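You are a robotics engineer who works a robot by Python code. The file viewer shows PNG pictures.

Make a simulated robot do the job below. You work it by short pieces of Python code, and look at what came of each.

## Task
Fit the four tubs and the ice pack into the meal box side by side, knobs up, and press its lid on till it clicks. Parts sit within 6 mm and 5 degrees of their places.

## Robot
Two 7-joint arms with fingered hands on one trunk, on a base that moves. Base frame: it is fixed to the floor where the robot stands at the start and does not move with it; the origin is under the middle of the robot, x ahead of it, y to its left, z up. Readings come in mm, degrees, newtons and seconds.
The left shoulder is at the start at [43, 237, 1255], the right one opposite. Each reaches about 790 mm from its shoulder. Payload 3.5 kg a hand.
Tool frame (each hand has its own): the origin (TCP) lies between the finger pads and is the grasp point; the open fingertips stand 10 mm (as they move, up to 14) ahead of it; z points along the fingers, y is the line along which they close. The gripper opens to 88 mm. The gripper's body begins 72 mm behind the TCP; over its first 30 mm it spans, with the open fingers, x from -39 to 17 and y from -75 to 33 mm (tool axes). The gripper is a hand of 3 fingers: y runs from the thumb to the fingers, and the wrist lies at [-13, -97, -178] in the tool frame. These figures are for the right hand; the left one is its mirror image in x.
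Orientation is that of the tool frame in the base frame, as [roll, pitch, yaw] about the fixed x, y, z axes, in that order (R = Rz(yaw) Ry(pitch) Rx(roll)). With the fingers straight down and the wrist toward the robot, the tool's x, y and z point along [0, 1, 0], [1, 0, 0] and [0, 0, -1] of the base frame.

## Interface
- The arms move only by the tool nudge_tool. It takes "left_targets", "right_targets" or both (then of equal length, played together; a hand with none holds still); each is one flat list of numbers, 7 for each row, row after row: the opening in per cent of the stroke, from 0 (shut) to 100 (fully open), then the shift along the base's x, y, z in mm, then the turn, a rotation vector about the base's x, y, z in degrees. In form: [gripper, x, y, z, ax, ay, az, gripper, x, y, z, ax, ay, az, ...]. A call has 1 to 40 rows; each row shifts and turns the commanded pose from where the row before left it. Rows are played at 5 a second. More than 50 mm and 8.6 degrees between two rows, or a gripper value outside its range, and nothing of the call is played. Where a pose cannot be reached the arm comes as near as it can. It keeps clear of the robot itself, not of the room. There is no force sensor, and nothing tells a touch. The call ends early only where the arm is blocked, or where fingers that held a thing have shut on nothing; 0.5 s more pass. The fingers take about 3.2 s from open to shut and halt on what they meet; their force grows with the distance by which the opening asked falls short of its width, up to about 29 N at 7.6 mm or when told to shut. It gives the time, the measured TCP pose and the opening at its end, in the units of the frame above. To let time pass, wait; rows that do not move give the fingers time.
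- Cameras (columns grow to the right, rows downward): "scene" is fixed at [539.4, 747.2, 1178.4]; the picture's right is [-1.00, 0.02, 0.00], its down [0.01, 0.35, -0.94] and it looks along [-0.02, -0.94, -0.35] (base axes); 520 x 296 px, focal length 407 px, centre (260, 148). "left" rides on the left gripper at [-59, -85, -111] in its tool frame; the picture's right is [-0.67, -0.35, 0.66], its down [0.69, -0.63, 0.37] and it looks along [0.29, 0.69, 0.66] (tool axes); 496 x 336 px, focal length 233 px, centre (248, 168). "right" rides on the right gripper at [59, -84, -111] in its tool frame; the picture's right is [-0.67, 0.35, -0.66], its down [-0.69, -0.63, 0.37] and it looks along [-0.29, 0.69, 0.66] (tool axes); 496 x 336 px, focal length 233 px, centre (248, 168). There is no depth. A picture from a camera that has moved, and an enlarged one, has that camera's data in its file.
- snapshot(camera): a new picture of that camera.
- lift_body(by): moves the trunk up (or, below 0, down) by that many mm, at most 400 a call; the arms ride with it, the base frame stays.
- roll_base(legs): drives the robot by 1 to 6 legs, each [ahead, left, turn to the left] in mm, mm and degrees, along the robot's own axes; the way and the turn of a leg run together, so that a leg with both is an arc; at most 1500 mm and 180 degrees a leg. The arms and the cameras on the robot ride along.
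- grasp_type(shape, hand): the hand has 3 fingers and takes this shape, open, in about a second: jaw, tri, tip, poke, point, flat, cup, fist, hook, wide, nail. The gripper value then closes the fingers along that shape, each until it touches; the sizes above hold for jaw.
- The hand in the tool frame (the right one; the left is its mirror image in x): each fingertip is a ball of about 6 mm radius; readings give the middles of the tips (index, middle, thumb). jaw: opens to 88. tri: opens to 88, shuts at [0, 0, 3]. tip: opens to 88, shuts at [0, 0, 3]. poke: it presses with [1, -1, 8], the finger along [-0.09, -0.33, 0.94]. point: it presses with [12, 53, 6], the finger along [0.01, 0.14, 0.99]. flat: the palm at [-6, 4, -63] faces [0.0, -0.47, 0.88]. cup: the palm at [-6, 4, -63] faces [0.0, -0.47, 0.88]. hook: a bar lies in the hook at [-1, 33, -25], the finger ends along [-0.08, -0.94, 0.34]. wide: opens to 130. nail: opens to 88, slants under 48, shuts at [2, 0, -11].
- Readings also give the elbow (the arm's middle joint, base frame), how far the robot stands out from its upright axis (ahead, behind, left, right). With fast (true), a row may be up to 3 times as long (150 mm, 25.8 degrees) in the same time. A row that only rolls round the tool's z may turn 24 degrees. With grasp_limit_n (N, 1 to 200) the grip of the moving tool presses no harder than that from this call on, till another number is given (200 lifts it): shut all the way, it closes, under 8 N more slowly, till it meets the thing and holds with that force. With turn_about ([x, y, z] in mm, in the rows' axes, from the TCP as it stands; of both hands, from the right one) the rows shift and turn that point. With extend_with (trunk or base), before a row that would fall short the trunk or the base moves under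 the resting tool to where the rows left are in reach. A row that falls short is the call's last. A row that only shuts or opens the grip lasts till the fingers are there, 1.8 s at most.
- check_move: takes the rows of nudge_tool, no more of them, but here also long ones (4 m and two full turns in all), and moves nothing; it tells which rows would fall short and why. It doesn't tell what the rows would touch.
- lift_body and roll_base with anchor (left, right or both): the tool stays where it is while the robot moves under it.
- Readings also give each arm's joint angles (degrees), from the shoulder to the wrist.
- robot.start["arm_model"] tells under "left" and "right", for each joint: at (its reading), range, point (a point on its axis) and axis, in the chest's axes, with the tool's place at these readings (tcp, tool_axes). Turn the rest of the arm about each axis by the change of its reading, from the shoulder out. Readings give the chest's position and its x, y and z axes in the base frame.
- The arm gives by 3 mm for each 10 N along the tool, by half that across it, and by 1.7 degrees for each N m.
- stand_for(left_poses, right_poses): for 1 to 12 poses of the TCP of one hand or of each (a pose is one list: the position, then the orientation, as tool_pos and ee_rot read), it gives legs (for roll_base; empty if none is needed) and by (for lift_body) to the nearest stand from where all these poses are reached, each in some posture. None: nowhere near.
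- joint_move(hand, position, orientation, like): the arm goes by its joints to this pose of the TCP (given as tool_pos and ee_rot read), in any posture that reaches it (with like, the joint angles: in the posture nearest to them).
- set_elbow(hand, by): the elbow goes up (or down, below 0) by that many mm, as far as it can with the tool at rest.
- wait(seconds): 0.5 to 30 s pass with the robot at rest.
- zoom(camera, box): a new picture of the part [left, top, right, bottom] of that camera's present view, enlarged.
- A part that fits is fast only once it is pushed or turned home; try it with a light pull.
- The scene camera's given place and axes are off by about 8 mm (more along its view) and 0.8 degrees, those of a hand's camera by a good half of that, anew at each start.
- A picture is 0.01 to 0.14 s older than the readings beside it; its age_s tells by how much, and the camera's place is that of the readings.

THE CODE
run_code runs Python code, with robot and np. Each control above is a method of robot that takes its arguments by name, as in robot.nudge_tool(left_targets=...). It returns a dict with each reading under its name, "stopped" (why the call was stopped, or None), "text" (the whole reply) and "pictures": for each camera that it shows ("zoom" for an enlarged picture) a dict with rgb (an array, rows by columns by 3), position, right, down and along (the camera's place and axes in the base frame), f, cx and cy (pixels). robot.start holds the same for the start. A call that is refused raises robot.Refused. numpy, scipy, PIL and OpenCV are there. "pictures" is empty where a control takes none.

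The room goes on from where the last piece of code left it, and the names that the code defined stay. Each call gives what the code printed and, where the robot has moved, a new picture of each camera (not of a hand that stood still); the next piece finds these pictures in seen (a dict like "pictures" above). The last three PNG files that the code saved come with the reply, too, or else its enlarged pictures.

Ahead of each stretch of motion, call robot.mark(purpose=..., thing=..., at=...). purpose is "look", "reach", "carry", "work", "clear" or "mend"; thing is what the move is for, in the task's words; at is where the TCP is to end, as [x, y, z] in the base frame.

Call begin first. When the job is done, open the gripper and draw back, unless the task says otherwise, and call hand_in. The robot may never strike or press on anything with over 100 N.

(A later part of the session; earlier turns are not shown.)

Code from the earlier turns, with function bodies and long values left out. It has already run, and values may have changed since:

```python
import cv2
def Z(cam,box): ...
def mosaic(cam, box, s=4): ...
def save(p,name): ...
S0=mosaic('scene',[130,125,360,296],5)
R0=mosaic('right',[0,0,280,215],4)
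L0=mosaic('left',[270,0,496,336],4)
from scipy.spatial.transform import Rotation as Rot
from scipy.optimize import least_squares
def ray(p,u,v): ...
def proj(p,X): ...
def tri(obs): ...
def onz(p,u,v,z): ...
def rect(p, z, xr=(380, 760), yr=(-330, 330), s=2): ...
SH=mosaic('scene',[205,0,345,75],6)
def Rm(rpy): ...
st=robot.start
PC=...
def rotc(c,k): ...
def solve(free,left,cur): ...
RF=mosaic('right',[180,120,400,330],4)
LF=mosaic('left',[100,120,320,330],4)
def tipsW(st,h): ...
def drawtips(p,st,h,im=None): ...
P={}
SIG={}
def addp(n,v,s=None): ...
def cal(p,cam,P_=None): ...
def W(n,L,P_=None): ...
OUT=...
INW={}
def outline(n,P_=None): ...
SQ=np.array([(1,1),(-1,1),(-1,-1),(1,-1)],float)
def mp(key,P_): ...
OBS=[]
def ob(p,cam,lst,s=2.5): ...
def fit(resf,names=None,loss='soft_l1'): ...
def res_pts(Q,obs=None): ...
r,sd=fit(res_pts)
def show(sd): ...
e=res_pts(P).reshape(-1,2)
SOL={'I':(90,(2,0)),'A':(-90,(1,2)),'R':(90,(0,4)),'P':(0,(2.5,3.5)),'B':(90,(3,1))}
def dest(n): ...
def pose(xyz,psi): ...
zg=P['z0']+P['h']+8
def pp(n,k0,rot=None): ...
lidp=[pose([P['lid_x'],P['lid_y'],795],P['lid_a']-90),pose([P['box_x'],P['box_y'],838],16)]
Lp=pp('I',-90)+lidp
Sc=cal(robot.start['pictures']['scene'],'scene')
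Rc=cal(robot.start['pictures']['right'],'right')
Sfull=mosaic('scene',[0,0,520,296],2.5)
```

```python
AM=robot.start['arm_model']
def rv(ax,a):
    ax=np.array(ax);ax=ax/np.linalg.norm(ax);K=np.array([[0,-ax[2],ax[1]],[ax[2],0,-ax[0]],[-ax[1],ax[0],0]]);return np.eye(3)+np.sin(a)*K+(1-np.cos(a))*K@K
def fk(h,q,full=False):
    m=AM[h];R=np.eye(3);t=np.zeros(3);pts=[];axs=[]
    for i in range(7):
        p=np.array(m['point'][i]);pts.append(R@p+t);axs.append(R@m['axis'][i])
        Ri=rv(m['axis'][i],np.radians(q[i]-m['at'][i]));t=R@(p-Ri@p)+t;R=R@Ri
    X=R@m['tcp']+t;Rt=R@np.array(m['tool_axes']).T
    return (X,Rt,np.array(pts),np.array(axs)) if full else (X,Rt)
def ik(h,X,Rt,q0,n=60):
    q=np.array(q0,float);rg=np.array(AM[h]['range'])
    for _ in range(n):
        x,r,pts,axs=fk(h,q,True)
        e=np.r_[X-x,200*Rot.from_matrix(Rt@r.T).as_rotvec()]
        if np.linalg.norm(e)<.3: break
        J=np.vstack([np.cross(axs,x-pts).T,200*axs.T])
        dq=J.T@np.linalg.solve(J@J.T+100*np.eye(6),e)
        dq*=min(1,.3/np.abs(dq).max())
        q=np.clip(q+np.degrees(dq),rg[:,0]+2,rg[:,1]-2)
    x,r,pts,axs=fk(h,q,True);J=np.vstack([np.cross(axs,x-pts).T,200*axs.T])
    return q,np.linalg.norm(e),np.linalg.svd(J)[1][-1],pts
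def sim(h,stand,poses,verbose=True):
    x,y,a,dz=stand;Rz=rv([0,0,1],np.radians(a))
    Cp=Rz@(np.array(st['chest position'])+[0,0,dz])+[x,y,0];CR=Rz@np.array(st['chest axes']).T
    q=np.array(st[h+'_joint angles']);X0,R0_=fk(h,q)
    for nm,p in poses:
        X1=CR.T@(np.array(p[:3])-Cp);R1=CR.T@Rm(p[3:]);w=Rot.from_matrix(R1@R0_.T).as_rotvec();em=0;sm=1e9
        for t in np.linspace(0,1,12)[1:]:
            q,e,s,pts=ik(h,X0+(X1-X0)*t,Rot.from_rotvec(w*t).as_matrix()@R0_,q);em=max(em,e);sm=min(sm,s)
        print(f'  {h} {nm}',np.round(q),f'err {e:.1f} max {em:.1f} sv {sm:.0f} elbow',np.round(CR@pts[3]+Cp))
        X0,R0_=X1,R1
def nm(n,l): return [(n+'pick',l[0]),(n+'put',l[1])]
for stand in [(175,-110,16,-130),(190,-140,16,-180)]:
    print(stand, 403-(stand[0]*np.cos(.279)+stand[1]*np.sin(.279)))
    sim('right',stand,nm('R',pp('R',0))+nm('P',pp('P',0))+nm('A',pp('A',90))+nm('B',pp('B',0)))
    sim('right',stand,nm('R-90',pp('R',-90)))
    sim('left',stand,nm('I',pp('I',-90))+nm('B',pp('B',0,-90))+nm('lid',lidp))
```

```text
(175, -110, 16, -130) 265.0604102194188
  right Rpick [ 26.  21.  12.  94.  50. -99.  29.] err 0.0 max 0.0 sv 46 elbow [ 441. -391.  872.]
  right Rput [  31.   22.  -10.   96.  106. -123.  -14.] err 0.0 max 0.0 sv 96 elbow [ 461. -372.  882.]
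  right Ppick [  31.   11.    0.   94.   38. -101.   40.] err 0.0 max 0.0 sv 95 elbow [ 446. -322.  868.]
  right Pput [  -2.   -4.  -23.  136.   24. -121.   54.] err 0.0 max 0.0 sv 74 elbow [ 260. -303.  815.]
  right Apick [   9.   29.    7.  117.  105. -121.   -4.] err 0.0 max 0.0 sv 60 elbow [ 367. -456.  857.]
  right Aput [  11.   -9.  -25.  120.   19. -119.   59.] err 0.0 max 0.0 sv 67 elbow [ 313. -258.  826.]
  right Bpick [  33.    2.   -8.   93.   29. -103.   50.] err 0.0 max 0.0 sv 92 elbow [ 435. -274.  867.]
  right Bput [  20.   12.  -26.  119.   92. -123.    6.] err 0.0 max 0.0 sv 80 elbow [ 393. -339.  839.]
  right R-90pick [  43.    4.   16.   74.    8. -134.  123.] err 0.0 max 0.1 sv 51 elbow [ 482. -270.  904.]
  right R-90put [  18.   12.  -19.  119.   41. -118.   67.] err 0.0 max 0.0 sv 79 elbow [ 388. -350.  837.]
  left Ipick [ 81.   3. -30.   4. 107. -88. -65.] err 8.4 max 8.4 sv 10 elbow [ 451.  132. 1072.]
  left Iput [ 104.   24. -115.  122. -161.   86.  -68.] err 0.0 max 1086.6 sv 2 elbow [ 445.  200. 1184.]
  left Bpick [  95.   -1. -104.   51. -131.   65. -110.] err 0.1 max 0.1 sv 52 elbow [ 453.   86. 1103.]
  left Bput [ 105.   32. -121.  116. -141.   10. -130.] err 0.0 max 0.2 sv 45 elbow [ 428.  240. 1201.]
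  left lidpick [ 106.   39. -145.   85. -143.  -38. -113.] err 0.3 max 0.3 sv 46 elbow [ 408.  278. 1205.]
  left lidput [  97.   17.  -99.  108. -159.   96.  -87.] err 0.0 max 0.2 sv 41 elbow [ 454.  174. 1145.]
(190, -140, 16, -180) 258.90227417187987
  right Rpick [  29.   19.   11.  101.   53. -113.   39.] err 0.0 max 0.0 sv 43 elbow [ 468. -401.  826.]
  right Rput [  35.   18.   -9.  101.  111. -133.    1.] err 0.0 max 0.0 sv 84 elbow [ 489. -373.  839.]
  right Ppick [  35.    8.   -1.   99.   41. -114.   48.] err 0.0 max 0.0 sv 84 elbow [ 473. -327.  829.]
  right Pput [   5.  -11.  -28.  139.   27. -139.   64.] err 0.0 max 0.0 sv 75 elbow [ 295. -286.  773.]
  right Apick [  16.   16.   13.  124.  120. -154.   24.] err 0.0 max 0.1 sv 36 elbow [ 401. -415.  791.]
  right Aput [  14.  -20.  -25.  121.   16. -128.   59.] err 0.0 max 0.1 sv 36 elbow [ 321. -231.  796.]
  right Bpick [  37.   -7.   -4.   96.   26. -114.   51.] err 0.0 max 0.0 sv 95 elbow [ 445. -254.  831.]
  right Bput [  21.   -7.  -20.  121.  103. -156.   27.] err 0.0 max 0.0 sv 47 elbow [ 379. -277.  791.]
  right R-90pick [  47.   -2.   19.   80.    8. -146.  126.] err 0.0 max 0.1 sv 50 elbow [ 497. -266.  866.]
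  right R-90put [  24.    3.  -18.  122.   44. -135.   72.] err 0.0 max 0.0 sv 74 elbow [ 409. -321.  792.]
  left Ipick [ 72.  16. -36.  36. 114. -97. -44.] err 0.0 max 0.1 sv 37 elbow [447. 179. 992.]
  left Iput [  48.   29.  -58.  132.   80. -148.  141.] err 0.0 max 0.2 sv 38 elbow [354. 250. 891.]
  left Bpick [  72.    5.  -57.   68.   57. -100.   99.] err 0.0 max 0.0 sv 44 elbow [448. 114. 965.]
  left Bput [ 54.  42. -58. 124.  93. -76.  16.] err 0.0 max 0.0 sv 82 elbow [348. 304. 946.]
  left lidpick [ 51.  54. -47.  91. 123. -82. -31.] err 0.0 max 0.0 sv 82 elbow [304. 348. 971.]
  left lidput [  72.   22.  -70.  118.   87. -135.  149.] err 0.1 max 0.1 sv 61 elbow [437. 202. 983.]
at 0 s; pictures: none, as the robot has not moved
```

```python
for stand in [(200,-85,16,-100),(190,-60,10,-110)]:
    print(stand, 403-(stand[0]*np.cos(.279)+stand[1]*np.sin(.279)))
    sim('right',stand,nm('R',pp('R',0))+nm('P',pp('P',0))+nm('A',pp('A',90))+nm('B',pp('B',0)))
    sim('right',stand,nm('R-90',pp('R',-90)))
    sim('left',stand,nm('I',pp('I',-90))+nm('B',pp('B',0,-90))+nm('lid',lidp))
a=mosaic('scene',[140,130,226,179],6);b=mosaic('left',[360,0,496,160],6);c=mosaic('right',[150,70,275,205],6)
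save(a,'a.png');save(b,'b.png');save(c,'c.png')
```

```text
(200, -85, 16, -100) 234.1422660070748
  right Rpick [ 19.  21.  14.  97.  50. -95.  25.] err 0.0 max 0.0 sv 46 elbow [ 433. -381.  886.]
  right Rput [  23.   25.  -11.  101.  105. -119.  -18.] err 0.0 max 0.0 sv 95 elbow [ 456. -376.  898.]
  right Ppick [ 23.  10.   1.  98.  37. -98.  36.] err 0.0 max 0.0 sv 93 elbow [ 437. -312.  878.]
  right Pput [ -12.   -0.  -24.  139.   19. -109.   48.] err 0.0 max 0.0 sv 71 elbow [ 237. -310.  848.]
  right Apick [  -0.   37.    3.  118.  101. -104.  -14.] err 0.0 max 0.0 sv 62 elbow [ 357. -481.  906.]
  right Aput [   3.   -4.  -28.  124.   17. -112.   57.] err 0.0 max 0.0 sv 69 elbow [ 305. -268.  846.]
  right Bpick [  25.    4.  -10.   99.   28. -100.   49.] err 0.0 max 0.0 sv 88 elbow [ 430. -274.  876.]
  right Bput [  14.   18.  -30.  123.   87. -113.    0.] err 0.0 max 0.0 sv 81 elbow [ 398. -358.  866.]
  right R-90pick [  36.    4.   16.   80.    7. -132.  121.] err 0.0 max 0.1 sv 51 elbow [ 480. -261.  908.]
  right R-90put [  11.   18.  -22.  123.   38. -110.   66.] err 0.0 max 0.0 sv 77 elbow [ 384. -364.  862.]
  left Ipick [ 68.   8. -40.  31. 108. -85. -51.] err 0.1 max 0.1 sv 29 elbow [ 453.  197. 1040.]
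  left Iput [  23.    9.  -56.  120.   37. -133.  108.] err 0.0 max 0.2 sv 60 elbow [273. 203. 868.]
  left Bpick [ 64. -10. -53.  51.  37. -89.  94.] err 0.1 max 0.1 sv 66 elbow [ 433.   99. 1003.]
  left Bput [ 50.  32. -69. 117.  75. -69.  16.] err 0.0 max 0.1 sv 77 elbow [364. 315. 979.]
  left lidpick [ 49.  49. -58.  91. 112. -66. -34.] err 0.0 max 0.0 sv 71 elbow [ 324.  384. 1023.]
  left lidput [  41.    2.  -62.  106.   53. -139.  126.] err 0.0 max 0.2 sv 64 elbow [362. 167. 915.]
(190, -60, 10, -110) 236.8707177632266
  right Rpick [ 26.  22.  10.  89.  51. -93.  21.] err 0.0 max 0.0 sv 47 elbow [ 428. -366.  893.]
  right Rput [  30.   22.  -12.   94.  108. -123.  -20.] err 0.0 max 0.0 sv 101 elbow [ 442. -354.  899.]
  right Ppick [ 29.  10.  -1.  92.  39. -96.  33.] err 0.0 max 0.0 sv 98 elbow [ 430. -299.  883.]
  right Pput [  -7.   -1.  -21.  137.   26. -113.   45.] err 0.0 max 0.0 sv 70 elbow [ 232. -283.  834.]
  right Apick [   9.   33.    3.  111.  106. -115.  -14.] err 0.0 max 0.0 sv 63 elbow [ 347. -441.  887.]
  right Aput [   6.   -5.  -26.  123.   21. -113.   52.] err 0.0 max 0.0 sv 70 elbow [ 291. -244.  838.]
  right Bpick [ 30.   3. -10.  94.  30. -99.  44.] err 0.0 max 0.0 sv 87 elbow [ 418. -256.  878.]
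  right Bput [  17.   16.  -28.  121.   94. -119.   -1.] err 0.0 max 0.0 sv 83 elbow [ 373. -337.  858.]
  right R-90pick [  42.    5.   12.   71.    8. -128.  119.] err 0.0 max 0.1 sv 52 elbow [ 476. -258.  920.]
  right R-90put [  16.   17.  -21.  120.   42. -110.   61.] err 0.0 max 0.0 sv 79 elbow [ 367. -345.  857.]
  left Ipick [ 63.  16. -41.  45. 107. -84. -41.] err 0.2 max 0.2 sv 49 elbow [ 458.  240. 1014.]
  left Iput [  23.    8.  -54.  121.   41. -141.  116.] err 0.0 max 0.2 sv 67 elbow [294. 210. 857.]
  left Bpick [ 65.  -7. -53.  53.  40. -94.  99.] err 0.1 max 0.1 sv 68 elbow [448. 115. 998.]
  left Bput [ 50.  33. -68. 119.  72. -70.  24.] err 0.0 max 0.1 sv 78 elbow [395. 326. 973.]
  left lidpick [ 47.  54. -58.  98. 109. -62. -28.] err 0.0 max 0.0 sv 69 elbow [ 342.  414. 1024.]
  left lidput [  43.    1.  -60.  106.   58. -147.  135.] err 0.0 max 0.2 sv 63 elbow [384. 173. 910.]
at 0 s; pictures: a.png, b.png, c.png
```

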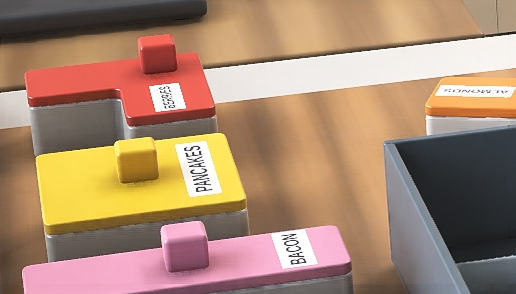

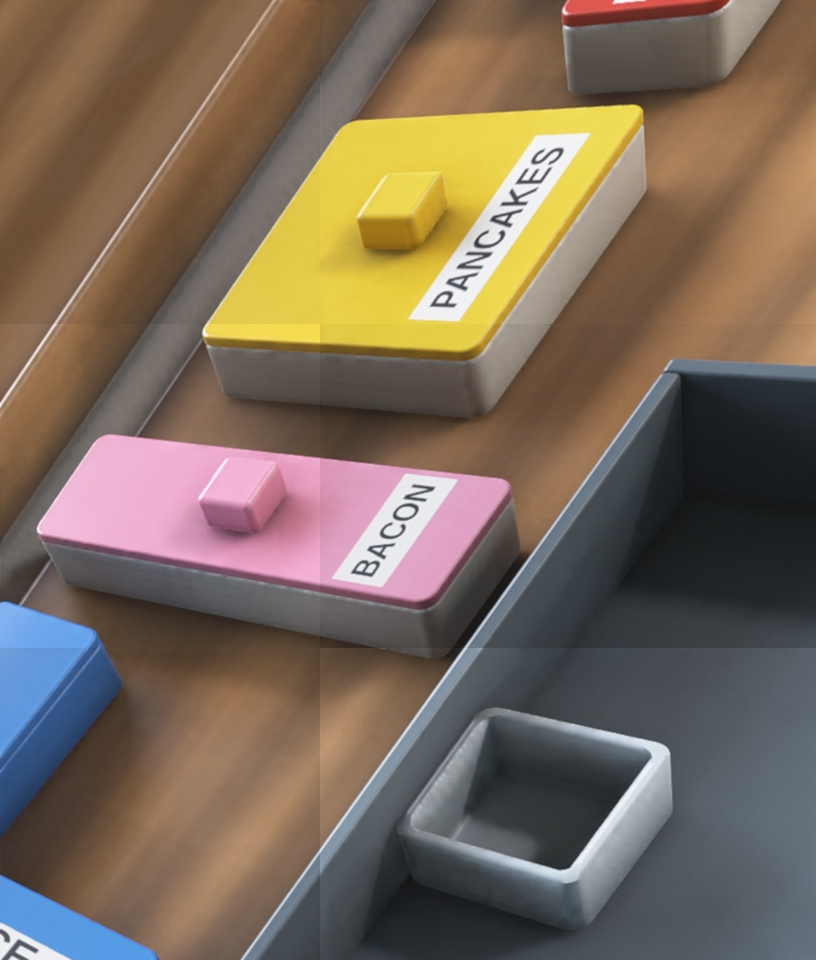

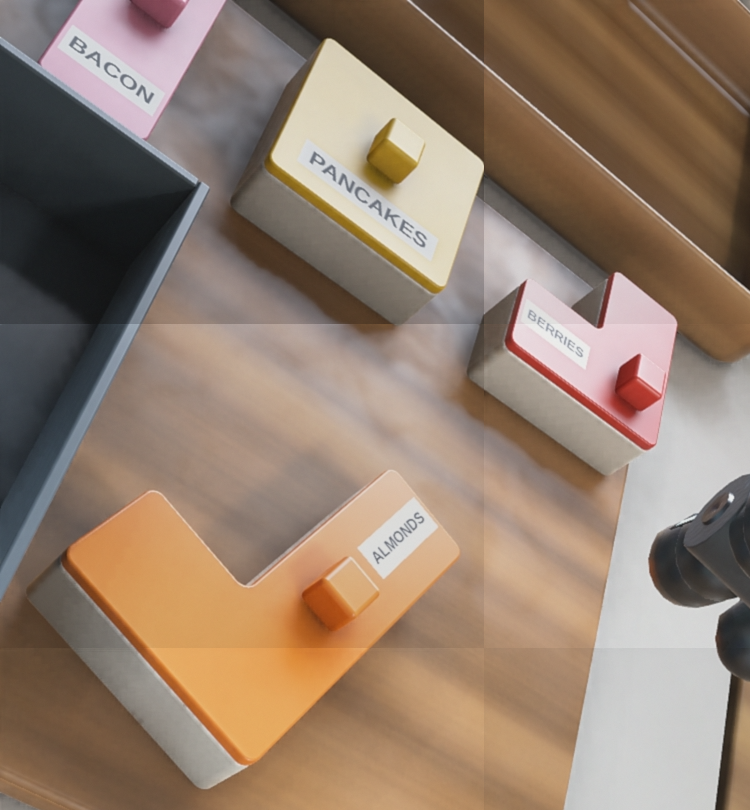

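```python
def brief(r):
    for k in ['stopped','clock','left_tool_pos','left_ee_rot','left_finger_gap','left_fingertips','left_joint angles','left_elbow','right_tool_pos','right_ee_rot','right_finger_gap','right_fingertips','right_joint angles','right_elbow','robot x, y, heading','chest position']:
        if k in r: print(k,r[k])
robot.mark(purpose='reach',thing='berries tub',at=[651,-228,934])
r=robot.roll_base(legs=[[182,-89,12]]);print(r['text'])
if not r['stopped']:
    r=robot.lift_body(by=-100);print(r['text'])
cur=r
```

```text
clock: 2.2
left_tool_pos: [683.5, 182.2, 1091.6]
left_ee_rot: [-179.8, 0.0, 101.9]
left_finger_gap: 87.6
left_shape: jaw
left_fingertips: [[-5.3, 48.8, 1.4], [8.5, 50.4, 3.1], [0.4, -49.3, 0.3]]
left_joint angles: [64.1, 46.6, -44.4, 105.5, 81.9, -110.3, 94.6]
left_elbow: [396.2, 372.6, 1185.6]
right_tool_pos: [650.8, -228.4, 1034.1]
right_ee_rot: [-179.9, 0.1, 102.0]
right_finger_gap: 87.8
right_shape: jaw
right_fingertips: [[5.3, 49.3, 2.5], [-9.4, 50.2, 3.1], [0.0, -50.7, 0.6]]
right_joint angles: [24.1, 0.8, 12.3, 132.8, 68.7, -156.8, 62.9]
right_elbow: [401.6, -270.9, 972.7]
trunk travel left (down, up): [-321.0, 133.0]
robot x, y, heading: [188.6, -68.6, 11.8]
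stands out: [601.0, 257.0, 463.0, 317.0]
chest position: [177.6, -71.2, 1246.7]
chest axes: [[0.9771, 0.2064, -0.0521], [-0.2066, 0.9784, 0.0002], [0.0511, 0.0105, 0.9986]]
clock: 4.0
left_tool_pos: [682.2, 182.9, 993.3]
left_ee_rot: [-180.0, -0.1, 101.9]
left_finger_gap: 87.6
left_shape: jaw
left_fingertips: [[-5.3, 48.8, 1.4], [8.5, 50.4, 3.1], [0.4, -49.3, 0.3]]
left_joint angles: [76.5, 57.0, -54.9, 113.6, 86.2, -104.4, 102.3]
left_elbow: [411.5, 401.3, 1129.8]
right_tool_pos: [647.2, -228.1, 936.3]
right_ee_rot: [-180.0, 0.2, 102.0]
right_finger_gap: 87.8
right_shape: jaw
right_fingertips: [[5.3, 49.3, 2.5], [-9.4, 50.2, 3.1], [0.0, -50.7, 0.6]]
right_joint angles: [24.2, 37.5, -2.6, 139.4, 85.8, -140.8, 89.9]
right_elbow: [437.7, -438.0, 914.5]
trunk travel left (down, up): [-221.0, 233.0]
robot x, y, heading: [188.5, -68.5, 11.8]
stands out: [599.0, 257.0, 481.0, 483.0]
chest position: [203.9, -66.7, 1143.8]
chest axes: [[0.9678, 0.2045, -0.1466], [-0.2067, 0.9784, 0.0001], [0.1435, 0.0302, 0.9892]]
at 4 s; pictures: scene, right, left
```

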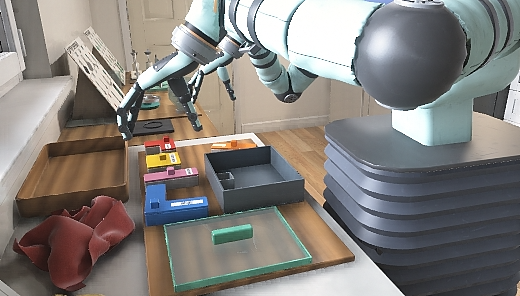

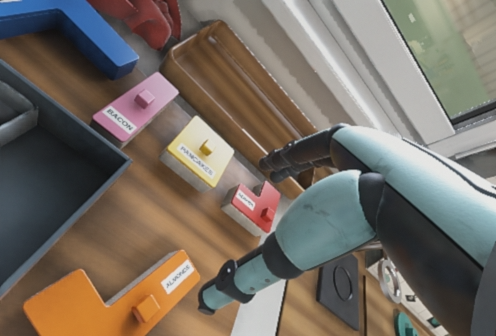

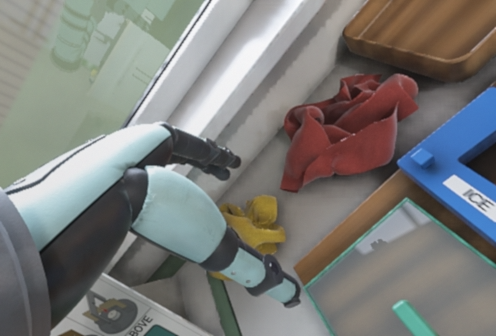

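```python
R1=mosaic('right',[0,0,330,336],3);L1=mosaic('left',[270,60,496,336],3)
S1=mosaic('scene',[105,60,325,296],6);st1=cur
for n,v,s in [('rt',1.2,.5),('rc',3,1),('rk',1.8,.6),('lt',4,2),('wh',28,8),('ww',38,3),('rb',1.2,.7),('rh',3,1),('lw',3,1)]: addp(n,v,s)
addp('od_x',0,1.5);addp('od_y',0,1.5);addp('od_a',0,.15)
_cal0=cal
def cal(p,cam,P_=None):
    P_=P_ or P
    q=_cal0(p,cam,P_)
    v=p.get('vid')
    if v and v+'_t0' in P_:
        Rv=Rot.from_rotvec(np.radians([P_[f'{v}_w{i}'] for i in range(3)])).as_matrix()
        q['position']=q['position']+[P_[f'{v}_t{i}'] for i in range(3)]
        for k in ('right','down','along'): q[k]=Rv@q[k]
    if p.get('pre'):
        Rz=rv([0,0,1],np.radians(P_['od_a']));c=np.array([190,-70,0])
        q['position']=Rz@(q['position']-c)+c+[P_['od_x'],P_['od_y'],0]
        for k in ('right','down','along'): q[k]=Rz@q[k]
    return q
for p in (R0,L0): p['pre']=True
def addview(p,v,st_=.3,sr=.06):
    p['vid']=v
    for i in range(3): addp(f'{v}_t{i}',0,st_);addp(f'{v}_w{i}',0,sr)
for p,v in ((R0,'vR0'),(L0,'vL0'),(R1,'vR1'),(L1,'vL1')): addview(p,v)
def objT(n,Q):
    R=rv([0,0,1],np.radians(Q[n+'_a']))
    if n+'_u' in Q: R=Rot.from_rotvec(np.radians([Q[n+'_u'],Q[n+'_v'],0])).as_matrix()@R
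    return R,np.array([Q[n+'_x'],Q[n+'_y'],Q['z0']+Q.get(n+'_z',0)])
UP=np.array([0,0,1.])
def prism(o,z0,z1,rt,rc,rb,tag,inner=False):
    # edges: (tag,a,b,n1,n2,r)
    E=[];m=len(o);N=[]
    for i in range(m):
        d=o[(i+1)%m]-o[i];d=d/np.hypot(*d);N.append(np.array([d[1],-d[0],0])*(-1 if inner else 1))
    for i in range(m):
        a=np.array([*o[i],0]);b=np.array([*o[(i+1)%m],0]);n=N[i];n0=N[i-1]
        E.append((tag+'top',a+UP*(z1-rt)-n*rt,b+UP*(z1-rt)-n*rt,n,UP,rt))
        E.append((tag+'bot',a+UP*(z0+rb)-n*rb,b+UP*(z0+rb)-n*rb,n,-UP,rb))
        if not inner and n0[0]*n[1]-n0[1]*n[0]>0: E.append((tag+'ver',a-(n+n0)*rc+UP*z0,a-(n+n0)*rc+UP*z1,n0,n,rc))
    return E
def edges(n,Q):
    if n.startswith('box'):
        o=SQ*[Q['bx']/2,Q['by']/2]
        return prism(o,0,Q['bh'],.5,.5,.5,'o')+prism(o-SQ*Q['bt'],Q['bf'],Q['bh'],.5,0,0,'i',True)+prism(SQ*Q['ww']/2+[1.5*Q['cell'],0],Q['bf'],Q['bf']+Q['wh'],.7,Q['rc'],Q['rb'],'w')
    if n.startswith('lid'):
        return prism(SQ*[Q['lx']/2,Q['ly']/2],0,Q['lh'],.6,.6,.6,'l')+prism(SQ*[Q['hl']/2,Q['hw']/2],Q['lh'],Q['lh']+Q['hh'],Q['rh'],Q['rh'],Q['rh'],'h')
    o=outline(n,Q)
    E=prism(o,0,Q['h'],Q['rt'],Q['rc'],Q['rb'],'p')+[e for e in prism(SQ*Q['kw']/2,Q['h'],Q['h']+Q['kh'],Q['rk'],Q['rk'],0,'k') if e[0]!='kbot']
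    if n[0]!='I': E+=[e for e in prism(o,Q['h']-Q['lt'],Q['h'],0,0,Q['rt'],'s') if e[0]=='sbot']
    return E
def solids(n,Q):
    if n.startswith('box'):
        x,y,t,h=Q['bx']/2,Q['by']/2,Q['bt'],Q['bh'];w=Q['ww']/2
        return [((-x,-y,0),(-x+t,y,h)),((x-t,-y,0),(x,y,h)),((-x,-y,0),(x,-y+t,h)),((-x,y-t,0),(x,y,h)),((60-w,-w,0),(60+w,w,Q['bf']+Q['wh']))]
    if n.startswith('lid'): return [((-Q['lx']/2,-Q['ly']/2,0),(Q['lx']/2,Q['ly']/2,Q['lh'])),((-Q['hl']/2,-Q['hw']/2,Q['lh']),(Q['hl']/2,Q['hw']/2,Q['lh']+Q['hh']))]
    cs,k=PC[n[0]];c=Q['cell'];w=c/2-Q['gap'];ce=[np.array([-(r-k[0])*c,-(cc-k[1])*c]) for r,cc in cs];B=[]
    for i,a in enumerate(ce):
        for b in ce[:i]:
            if np.linalg.norm(a-b)<c*(1.1 if n[0]!='P' else 1.5): B.append(((*(np.minimum(a,b)-w),0),(*(np.maximum(a,b)+w),Q['h'])))
    return B+[((-Q['kw']/2,-Q['kw']/2,Q['h']),(Q['kw']/2,Q['kw']/2,Q['h']+Q['kh']))]
def occluded(C,X,objs,own,Q):
    occ=np.zeros(len(X),bool)
    for n in objs:
        R,t=objT(n,Q);c=R.T@(C-t);x=(X-t)@R;d=x-c;d[np.abs(d)<1e-9]=1e-9
        m=-0.9 if n==own else 1.5
        for lo,hi in solids(n,Q):
            t1=(np.array(lo)-m-c)/d;t2=(np.array(hi)+m-c)/d
            tn=np.minimum(t1,t2).max(1);tf=np.maximum(t1,t2).min(1)
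            occ|=(tn<tf)&(tn<1)&(tf>0)
    return occ
def handcaps(s,h):
    m=np.array([1 if h=='right' else -1,1,1]);T=np.array(s[h+'_fingertips']);R=Rm(s[h+'_ee_rot']);t=np.array(s[h+'_tool_pos'])
    C=[]
    for tip,base in ((T[0],m*[12,25,-78]),(T[1],m*[-12,28,-78])):
        mid=(tip+base)/2+[0,12,3];C+=[(tip,mid,9),(mid,base,11),(tip,base,8)]
    mid=(T[2]+m*[0,-32,-55])/2+[0,-4,0]
    C+=[(T[2],mid,9),(mid,m*[0,-32,-55],12),(m*[0,-32,-55],m*[0,-25,-90],17),(m*[0,25,-78],m*[-8,-40,-130],24)]
    return [(R@a+t,R@b+t,r) for a,b,r in C]
def capocc(C,X,caps):
    occ=np.zeros(len(X),bool);d=X-C;L=np.linalg.norm(d,axis=1);d=d/L[:,None]
    for a,b,r in caps:
        for s in np.linspace(0,1,10):
            p=a+(b-a)*s-C;t=d@p;occ|=(np.linalg.norm(p-t[:,None]*d,axis=1)<r)&(t<L+r)&(t>0)
    return occ
from scipy.ndimage import map_coordinates,gaussian_filter,gaussian_filter1d
def match(V,rng=2.0,only=None,thr=3.0):
    p=V['p'];c=cal(p,V['cam']);C=c['position']
    if 'lab' not in V:
        lab=cv2.cvtColor(p['rgb'],cv2.COLOR_RGB2LAB).astype(np.float32);lab[...,1:]*=2.;V['lab']=cv2.GaussianBlur(lab,(0,0),1.0)
    H,Wd=V['lab'].shape[:2];M=[];V['all']=[]
    for n in V['objs']:
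        if only and n not in only: continue
        R,t=objT(n,P)
        for ei,(tag,a,b,n1,n2,r) in enumerate(edges(n,P)):
            if tag in V.get('skip',()): continue
            a=R@a+t;b=R@b+t;n1=R@n1;n2=R@n2;v=C-a
            if (v@n1>0)==(v@n2>0): continue
            L=np.linalg.norm(b-a);e=(b-a)/L;m=np.cross(e,v);m/=np.linalg.norm(m);sg=np.sign(m@(n1+n2));m*=sg
            mg=3.5 if L<30 else 6
            ss=np.linspace(mg,L-mg,max(2,int(L/8)));X=a+np.outer(ss,e)+m*r
            ok=~occluded(C,X,V['objs'],n,P)&~capocc(C,X,V.get('caps',[]))&((X-C)@c['along']>20)
            for x in X[ok]:
                u0,u1,u2=proj(c,[x,x+e,x+m]);te=u1-u0;te/=np.linalg.norm(te);nv=np.array([-te[1],te[0]]);k=(u2-u0)@nv;nv*=np.sign(k);k=abs(k)
                N=int(np.ceil(max(rng*k,2.5)))+2
                if not(N+3<u0[0]<Wd-N-3 and N+3<u0[1]<H-N-3): continue
                V['all'].append(u0)
                s=np.arange(-N,N+.1,.5);G=u0[None,None]-.5+s[:,None,None]*nv+np.arange(-3,4)[None,:,None]*te
                pr=cv2.remap(V['lab'],G[...,0].astype(np.float32),G[...,1].astype(np.float32),cv2.INTER_LINEAR).mean(1)
                g=np.linalg.norm(gaussian_filter1d(pr,1.2,axis=0,order=1),axis=1)*2
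                j=np.argmax((g*np.exp(-.5*(s/N)**2))[3:-3])+3
                if g[j]<thr or g[j]<g[j-2] or g[j]<g[j+2]: continue
                if g[j+1]>g[j]: j+=1
                elif g[j-1]>g[j]: j-=1
                dd=.5*(g[j-1]-g[j+1])/(g[j-1]-2*g[j]+g[j+1]-1e-9)
                M.append((n,ei,sg,*(u0+nv*(s[j]+.5*dd)),np.hypot(.25,.8/k),tag))
    V['M']=M;V['uv']=np.array([m[3:5] for m in M]).reshape(-1,2);V['sg']=np.array([m[2] for m in M]);V['sd']=np.array([m[5] for m in M])
    V['idx']={n:(np.array([i for i,m in enumerate(M) if m[0]==n]),np.array([m[1] for m in M if m[0]==n])) for n in set(m[0] for m in M)}
SHP=['cell','gap','h','kw','kh','bx','by','bh','bt','bf','lx','ly','lh','hl','hw','hh','rt','rc','rk','lt','wh','ww','rb','rh']
_ec={}
def earr(n,Q):
    key=(n,)+tuple(Q[k] for k in SHP)
    if key not in _ec:
        if len(_ec)>3000: _ec.clear()
        E=edges(n,Q);_ec[key]=(np.array([e[1] for e in E]),np.array([e[2] for e in E]),np.array([e[5] for e in E]))
    return _ec[key]
def res_view(V,Q):
    c=cal(V['p'],V['cam'],Q);uv=V['uv']
    D=c['along']+np.outer((uv[:,0]-c['cx'])/c['f'],c['right'])+np.outer((uv[:,1]-c['cy'])/c['f'],c['down'])
    out=np.zeros(len(uv))
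    for n,(ii,ei) in V['idx'].items():
        A,B,r=earr(n,Q);R,t=objT(n,Q);a=A[ei]@R.T+t;e=(B[ei]-A[ei])@R.T
        m=np.cross(e,-D[ii]);m*=(V['sg'][ii]/np.linalg.norm(m,axis=1))[:,None]
        out[ii]=((c['position']-a)*m).sum(1)-r[ei]
    return out/V['sd'] if len(out) else out
def overlay(V):
    im=V['p']['rgb'].copy();e=res_view(V,P)
    for u in V['all']: cv2.circle(im,(int(u[0]),int(u[1])),1,(255,255,255),-1)
    for u,x in zip(V['uv'],e): cv2.circle(im,(int(u[0]),int(u[1])),3,(0,255,0) if abs(x)<2 else (255,0,255),1)
    return im
ALL=['box','lid','I','B','P','R','A']
VS=[dict(p=S0,cam='scene',objs=ALL),dict(p=R0,cam='right',objs=ALL,caps=handcaps(st,'right')),dict(p=L0,cam='left',objs=ALL,caps=handcaps(st,'left')),
    dict(p=R1,cam='right',objs=ALL,caps=handcaps(st1,'right')),dict(p=L1,cam='left',objs=ALL,caps=handcaps(st1,'left'))]
for V in VS: match(V,3)
save(overlay(VS[3]),'a.png');save(overlay(VS[4]),'b.png')
c=cal(S1,'scene');save(drawtips(c,st1,'left',drawtips(c,st1,'right')),'c.png');print(proj(c,tipsW(st1,'left')),proj(c,tipsW(st1,'right')))
```

```text
[[147.94 432.78]
 [138.2  457.93]
 [556.68 401.36]] [[530.53 251.69]
 [525.47 244.56]
 [771.99 226.88]]
at 4 s; pictures: a.png, b.png, c.png
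```

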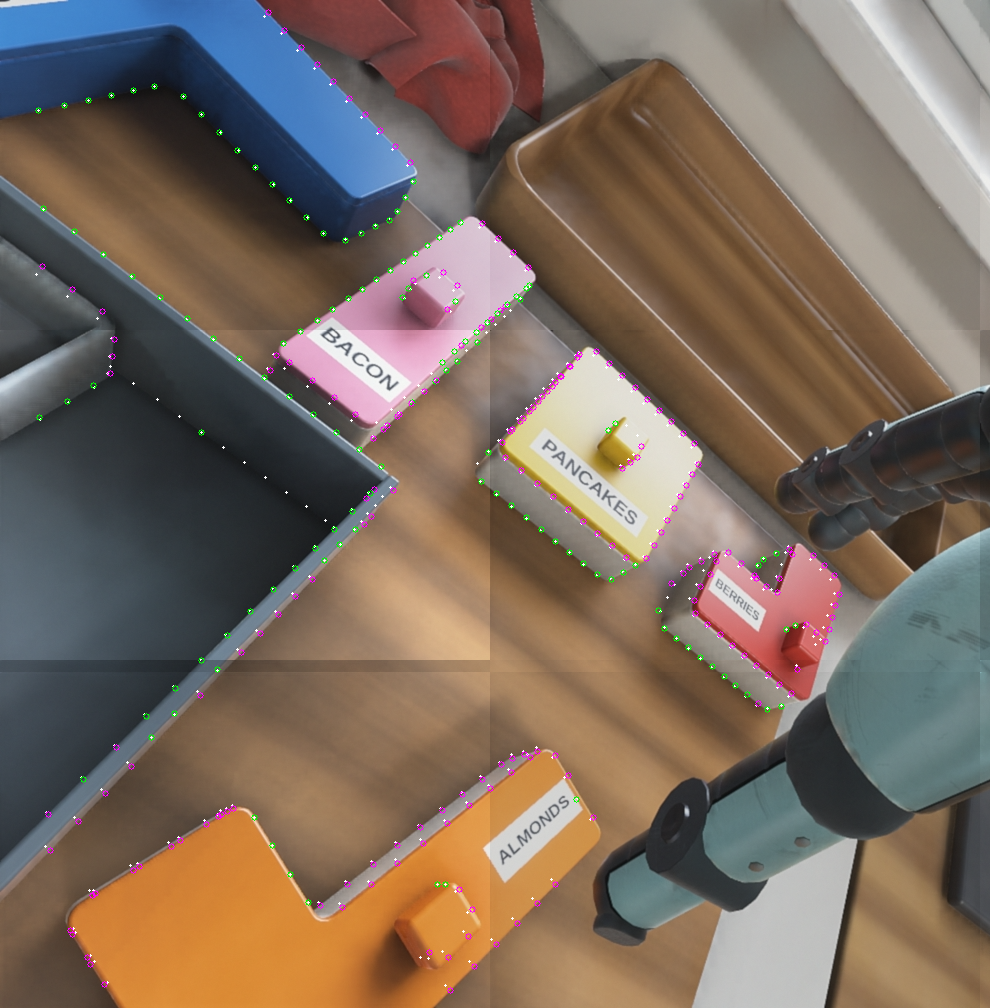

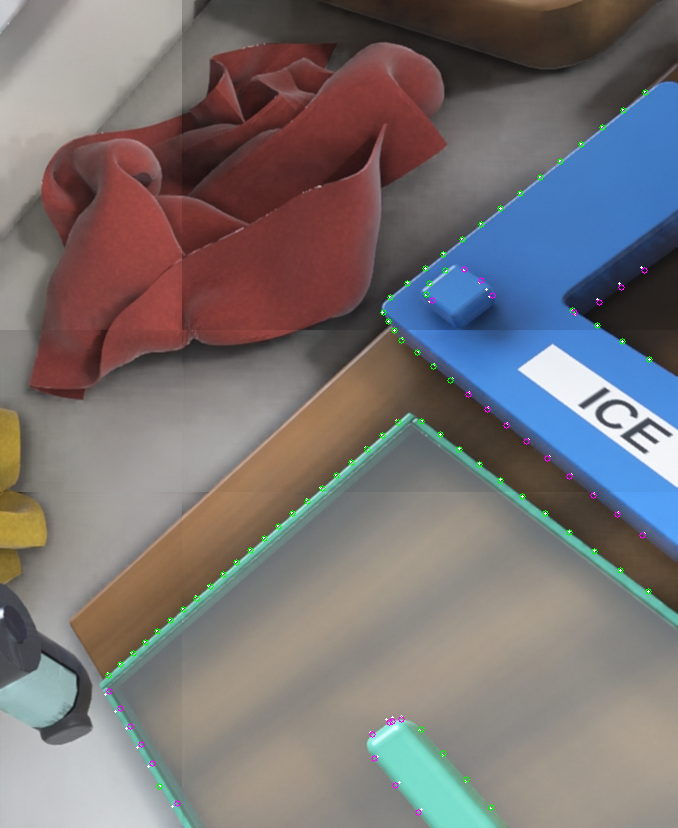

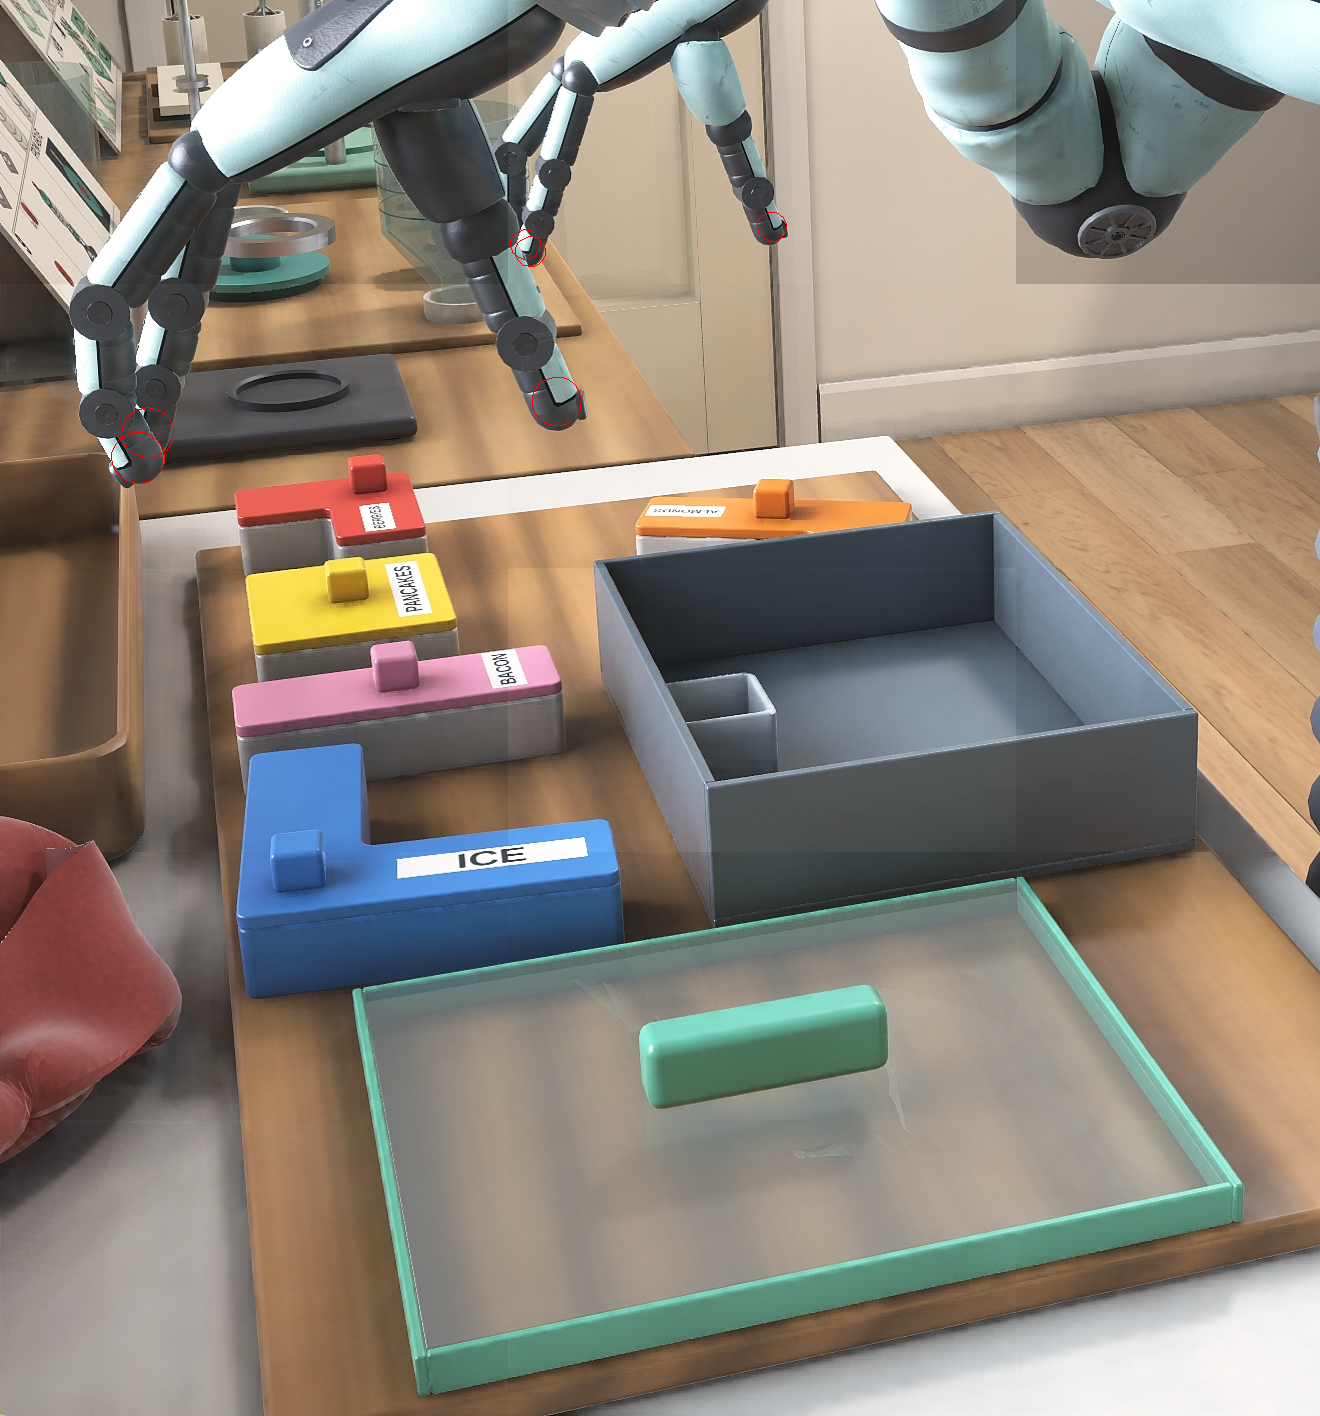

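```python
import time
TIP=[o for o in OBS if not isinstance(o[2],tuple)]
TIP=[(p,c_,X,u,v,s*(1.5 if c_!='scene' else 1)) for p,c_,X,u,v,s in TIP]
T=tipsW(st1,'left');TIP+=[(S1,'scene',T[1],139,459,4),(S1,'scene',T[2],556,403,4)]
T=tipsW(st1,'right');TIP+=[(S1,'scene',T[0],531,250,3),(S1,'scene',T[2],769,227,3)]
VS[0]=dict(p=S1,cam='scene',objs=ALL,caps=handcaps(st1,'left'))
def deps(V):
    pre=[V['cam']+'_']+[n+'_' for n in V['idx']]+([V['p']['vid']+'_'] if 'vid' in V['p'] else [])+(['od_'] if V['p'].get('pre') else [])
    return [k for k in P if k in SHP or k.startswith(tuple(pre))]
def gn(VS,names=None,it=4,tips=True,wt=.5):
    names=names or list(P);ix={n:i for i,n in enumerate(names)}
    for _ in range(it):
        Hs=np.zeros((len(names),)*2);g=np.zeros(len(names))
        blocks=[(lambda Q,V=V:res_view(V,Q),deps(V),wt) for V in VS if len(V['uv'])]
        if tips: blocks.append((lambda Q:res_pts(Q,TIP),[k for k in P if k.startswith(('scene_','left_','right_'))],1))
        for f,d,w0 in blocks:
            d=[k for k in d if k in ix]
            if not d: continue
            r0=f(P);J=[]
            for k in d:
                Q=dict(P);Q[k]+=1e-3;J.append((f(Q)-r0)/1e-3)
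            J=np.array(J).T;w=w0**2/(1+(r0/1.5)**2);ii=[ix[k] for k in d]
            Hs[np.ix_(ii,ii)]+=J.T@(J*w[:,None]);g[ii]+=J.T@(w*r0)
        for n in names:
            m,s=SIG[n];Hs[ix[n],ix[n]]+=1/s**2;g[ix[n]]+=(P[n]-m)/s**2
        dx=np.linalg.solve(Hs,-g)
        for n,d in zip(names,dx): P[n]+=float(d)
    return dict(zip(names,np.sqrt(np.diag(np.linalg.inv(Hs)))))
t=time.time()
for rng in (4,3,2,1.5,1.2):
    for V in VS: match(V,rng)
    sd=gn(VS)
print(time.time()-t)
def show(sd): print('; '.join(f'{n}={P[n]:.2f}±{s:.2f}' for n,s in sd.items() if not n.startswith('v')))
show(sd)
for V in VS: e=res_view(V,P)*V['sd'];print(len(e),np.median(np.abs(e)))
save(overlay(VS[3]),'a.png');save(overlay(VS[1]),'b.png');save(overlay(VS[0]),'c.png')
```

```text
9.147393226623535
scene_p0=-14.80±1.44; scene_r0=-0.23±0.04; scene_p1=-3.79±0.75; scene_r1=-0.04±0.10; scene_p2=5.65±1.85; scene_r2=0.96±0.06; right_p0=-1.96±0.87; right_r0=0.19±0.10; right_p1=-4.55±0.86; right_r1=-0.13±0.09; right_p2=-3.98±0.67; right_r2=-0.02±0.09; left_p0=0.60±0.92; left_r0=0.46±0.12; left_p1=-2.69±0.80; left_r1=-0.02±0.12; left_p2=-5.96±0.84; left_r2=0.24±0.09; z0=785.00±30.00; cell=39.36±0.10; gap=0.80±0.08; h=28.77±0.28; kw=15.23±0.25; kh=13.74±0.32; bx=166.58±0.39; by=206.60±0.44; bh=51.11±0.26; bt=3.87±0.14; bf=5.28±0.27; lx=212.55±0.49; ly=174.16±0.44; lh=11.35±0.24; hl=68.03±0.49; hw=15.74±0.40; hh=21.51±0.44; box_x=558.05±0.47; box_y=-65.98±0.93; box_a=15.73±0.12; I_x=737.04±0.57; I_y=65.45±0.93; I_a=10.93±0.15; B_x=733.58±0.57; B_y=-83.00±0.95; B_a=15.81±0.18; P_x=768.40±0.67; P_y=-170.45±1.01; P_a=15.65±0.22; R_x=784.23±0.83; R_y=-298.98±1.16; R_a=15.75±0.28; A_x=599.99±0.62; A_y=-253.48±1.05; A_a=-7.76±0.18; lid_x=590.08±0.56; lid_y=155.93±0.93; lid_a=15.71±0.12; rt=0.88±0.35; rc=3.39±0.40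; rk=1.59±0.49; lt=0.91±0.33; wh=29.33±0.41; ww=37.87±0.27; rb=-0.15±0.38; rh=3.81±0.64; lw=3.00±1.00; od_x=1.78±0.56; od_y=-0.04±0.64; od_a=0.07±0.06
530 0.10520175333564907
415 0.12257069749070126
406 0.12386364485860497
325 0.1096409208859001
95 0.09416102015488668
at 4 s; pictures: a.png, b.png, c.png
```

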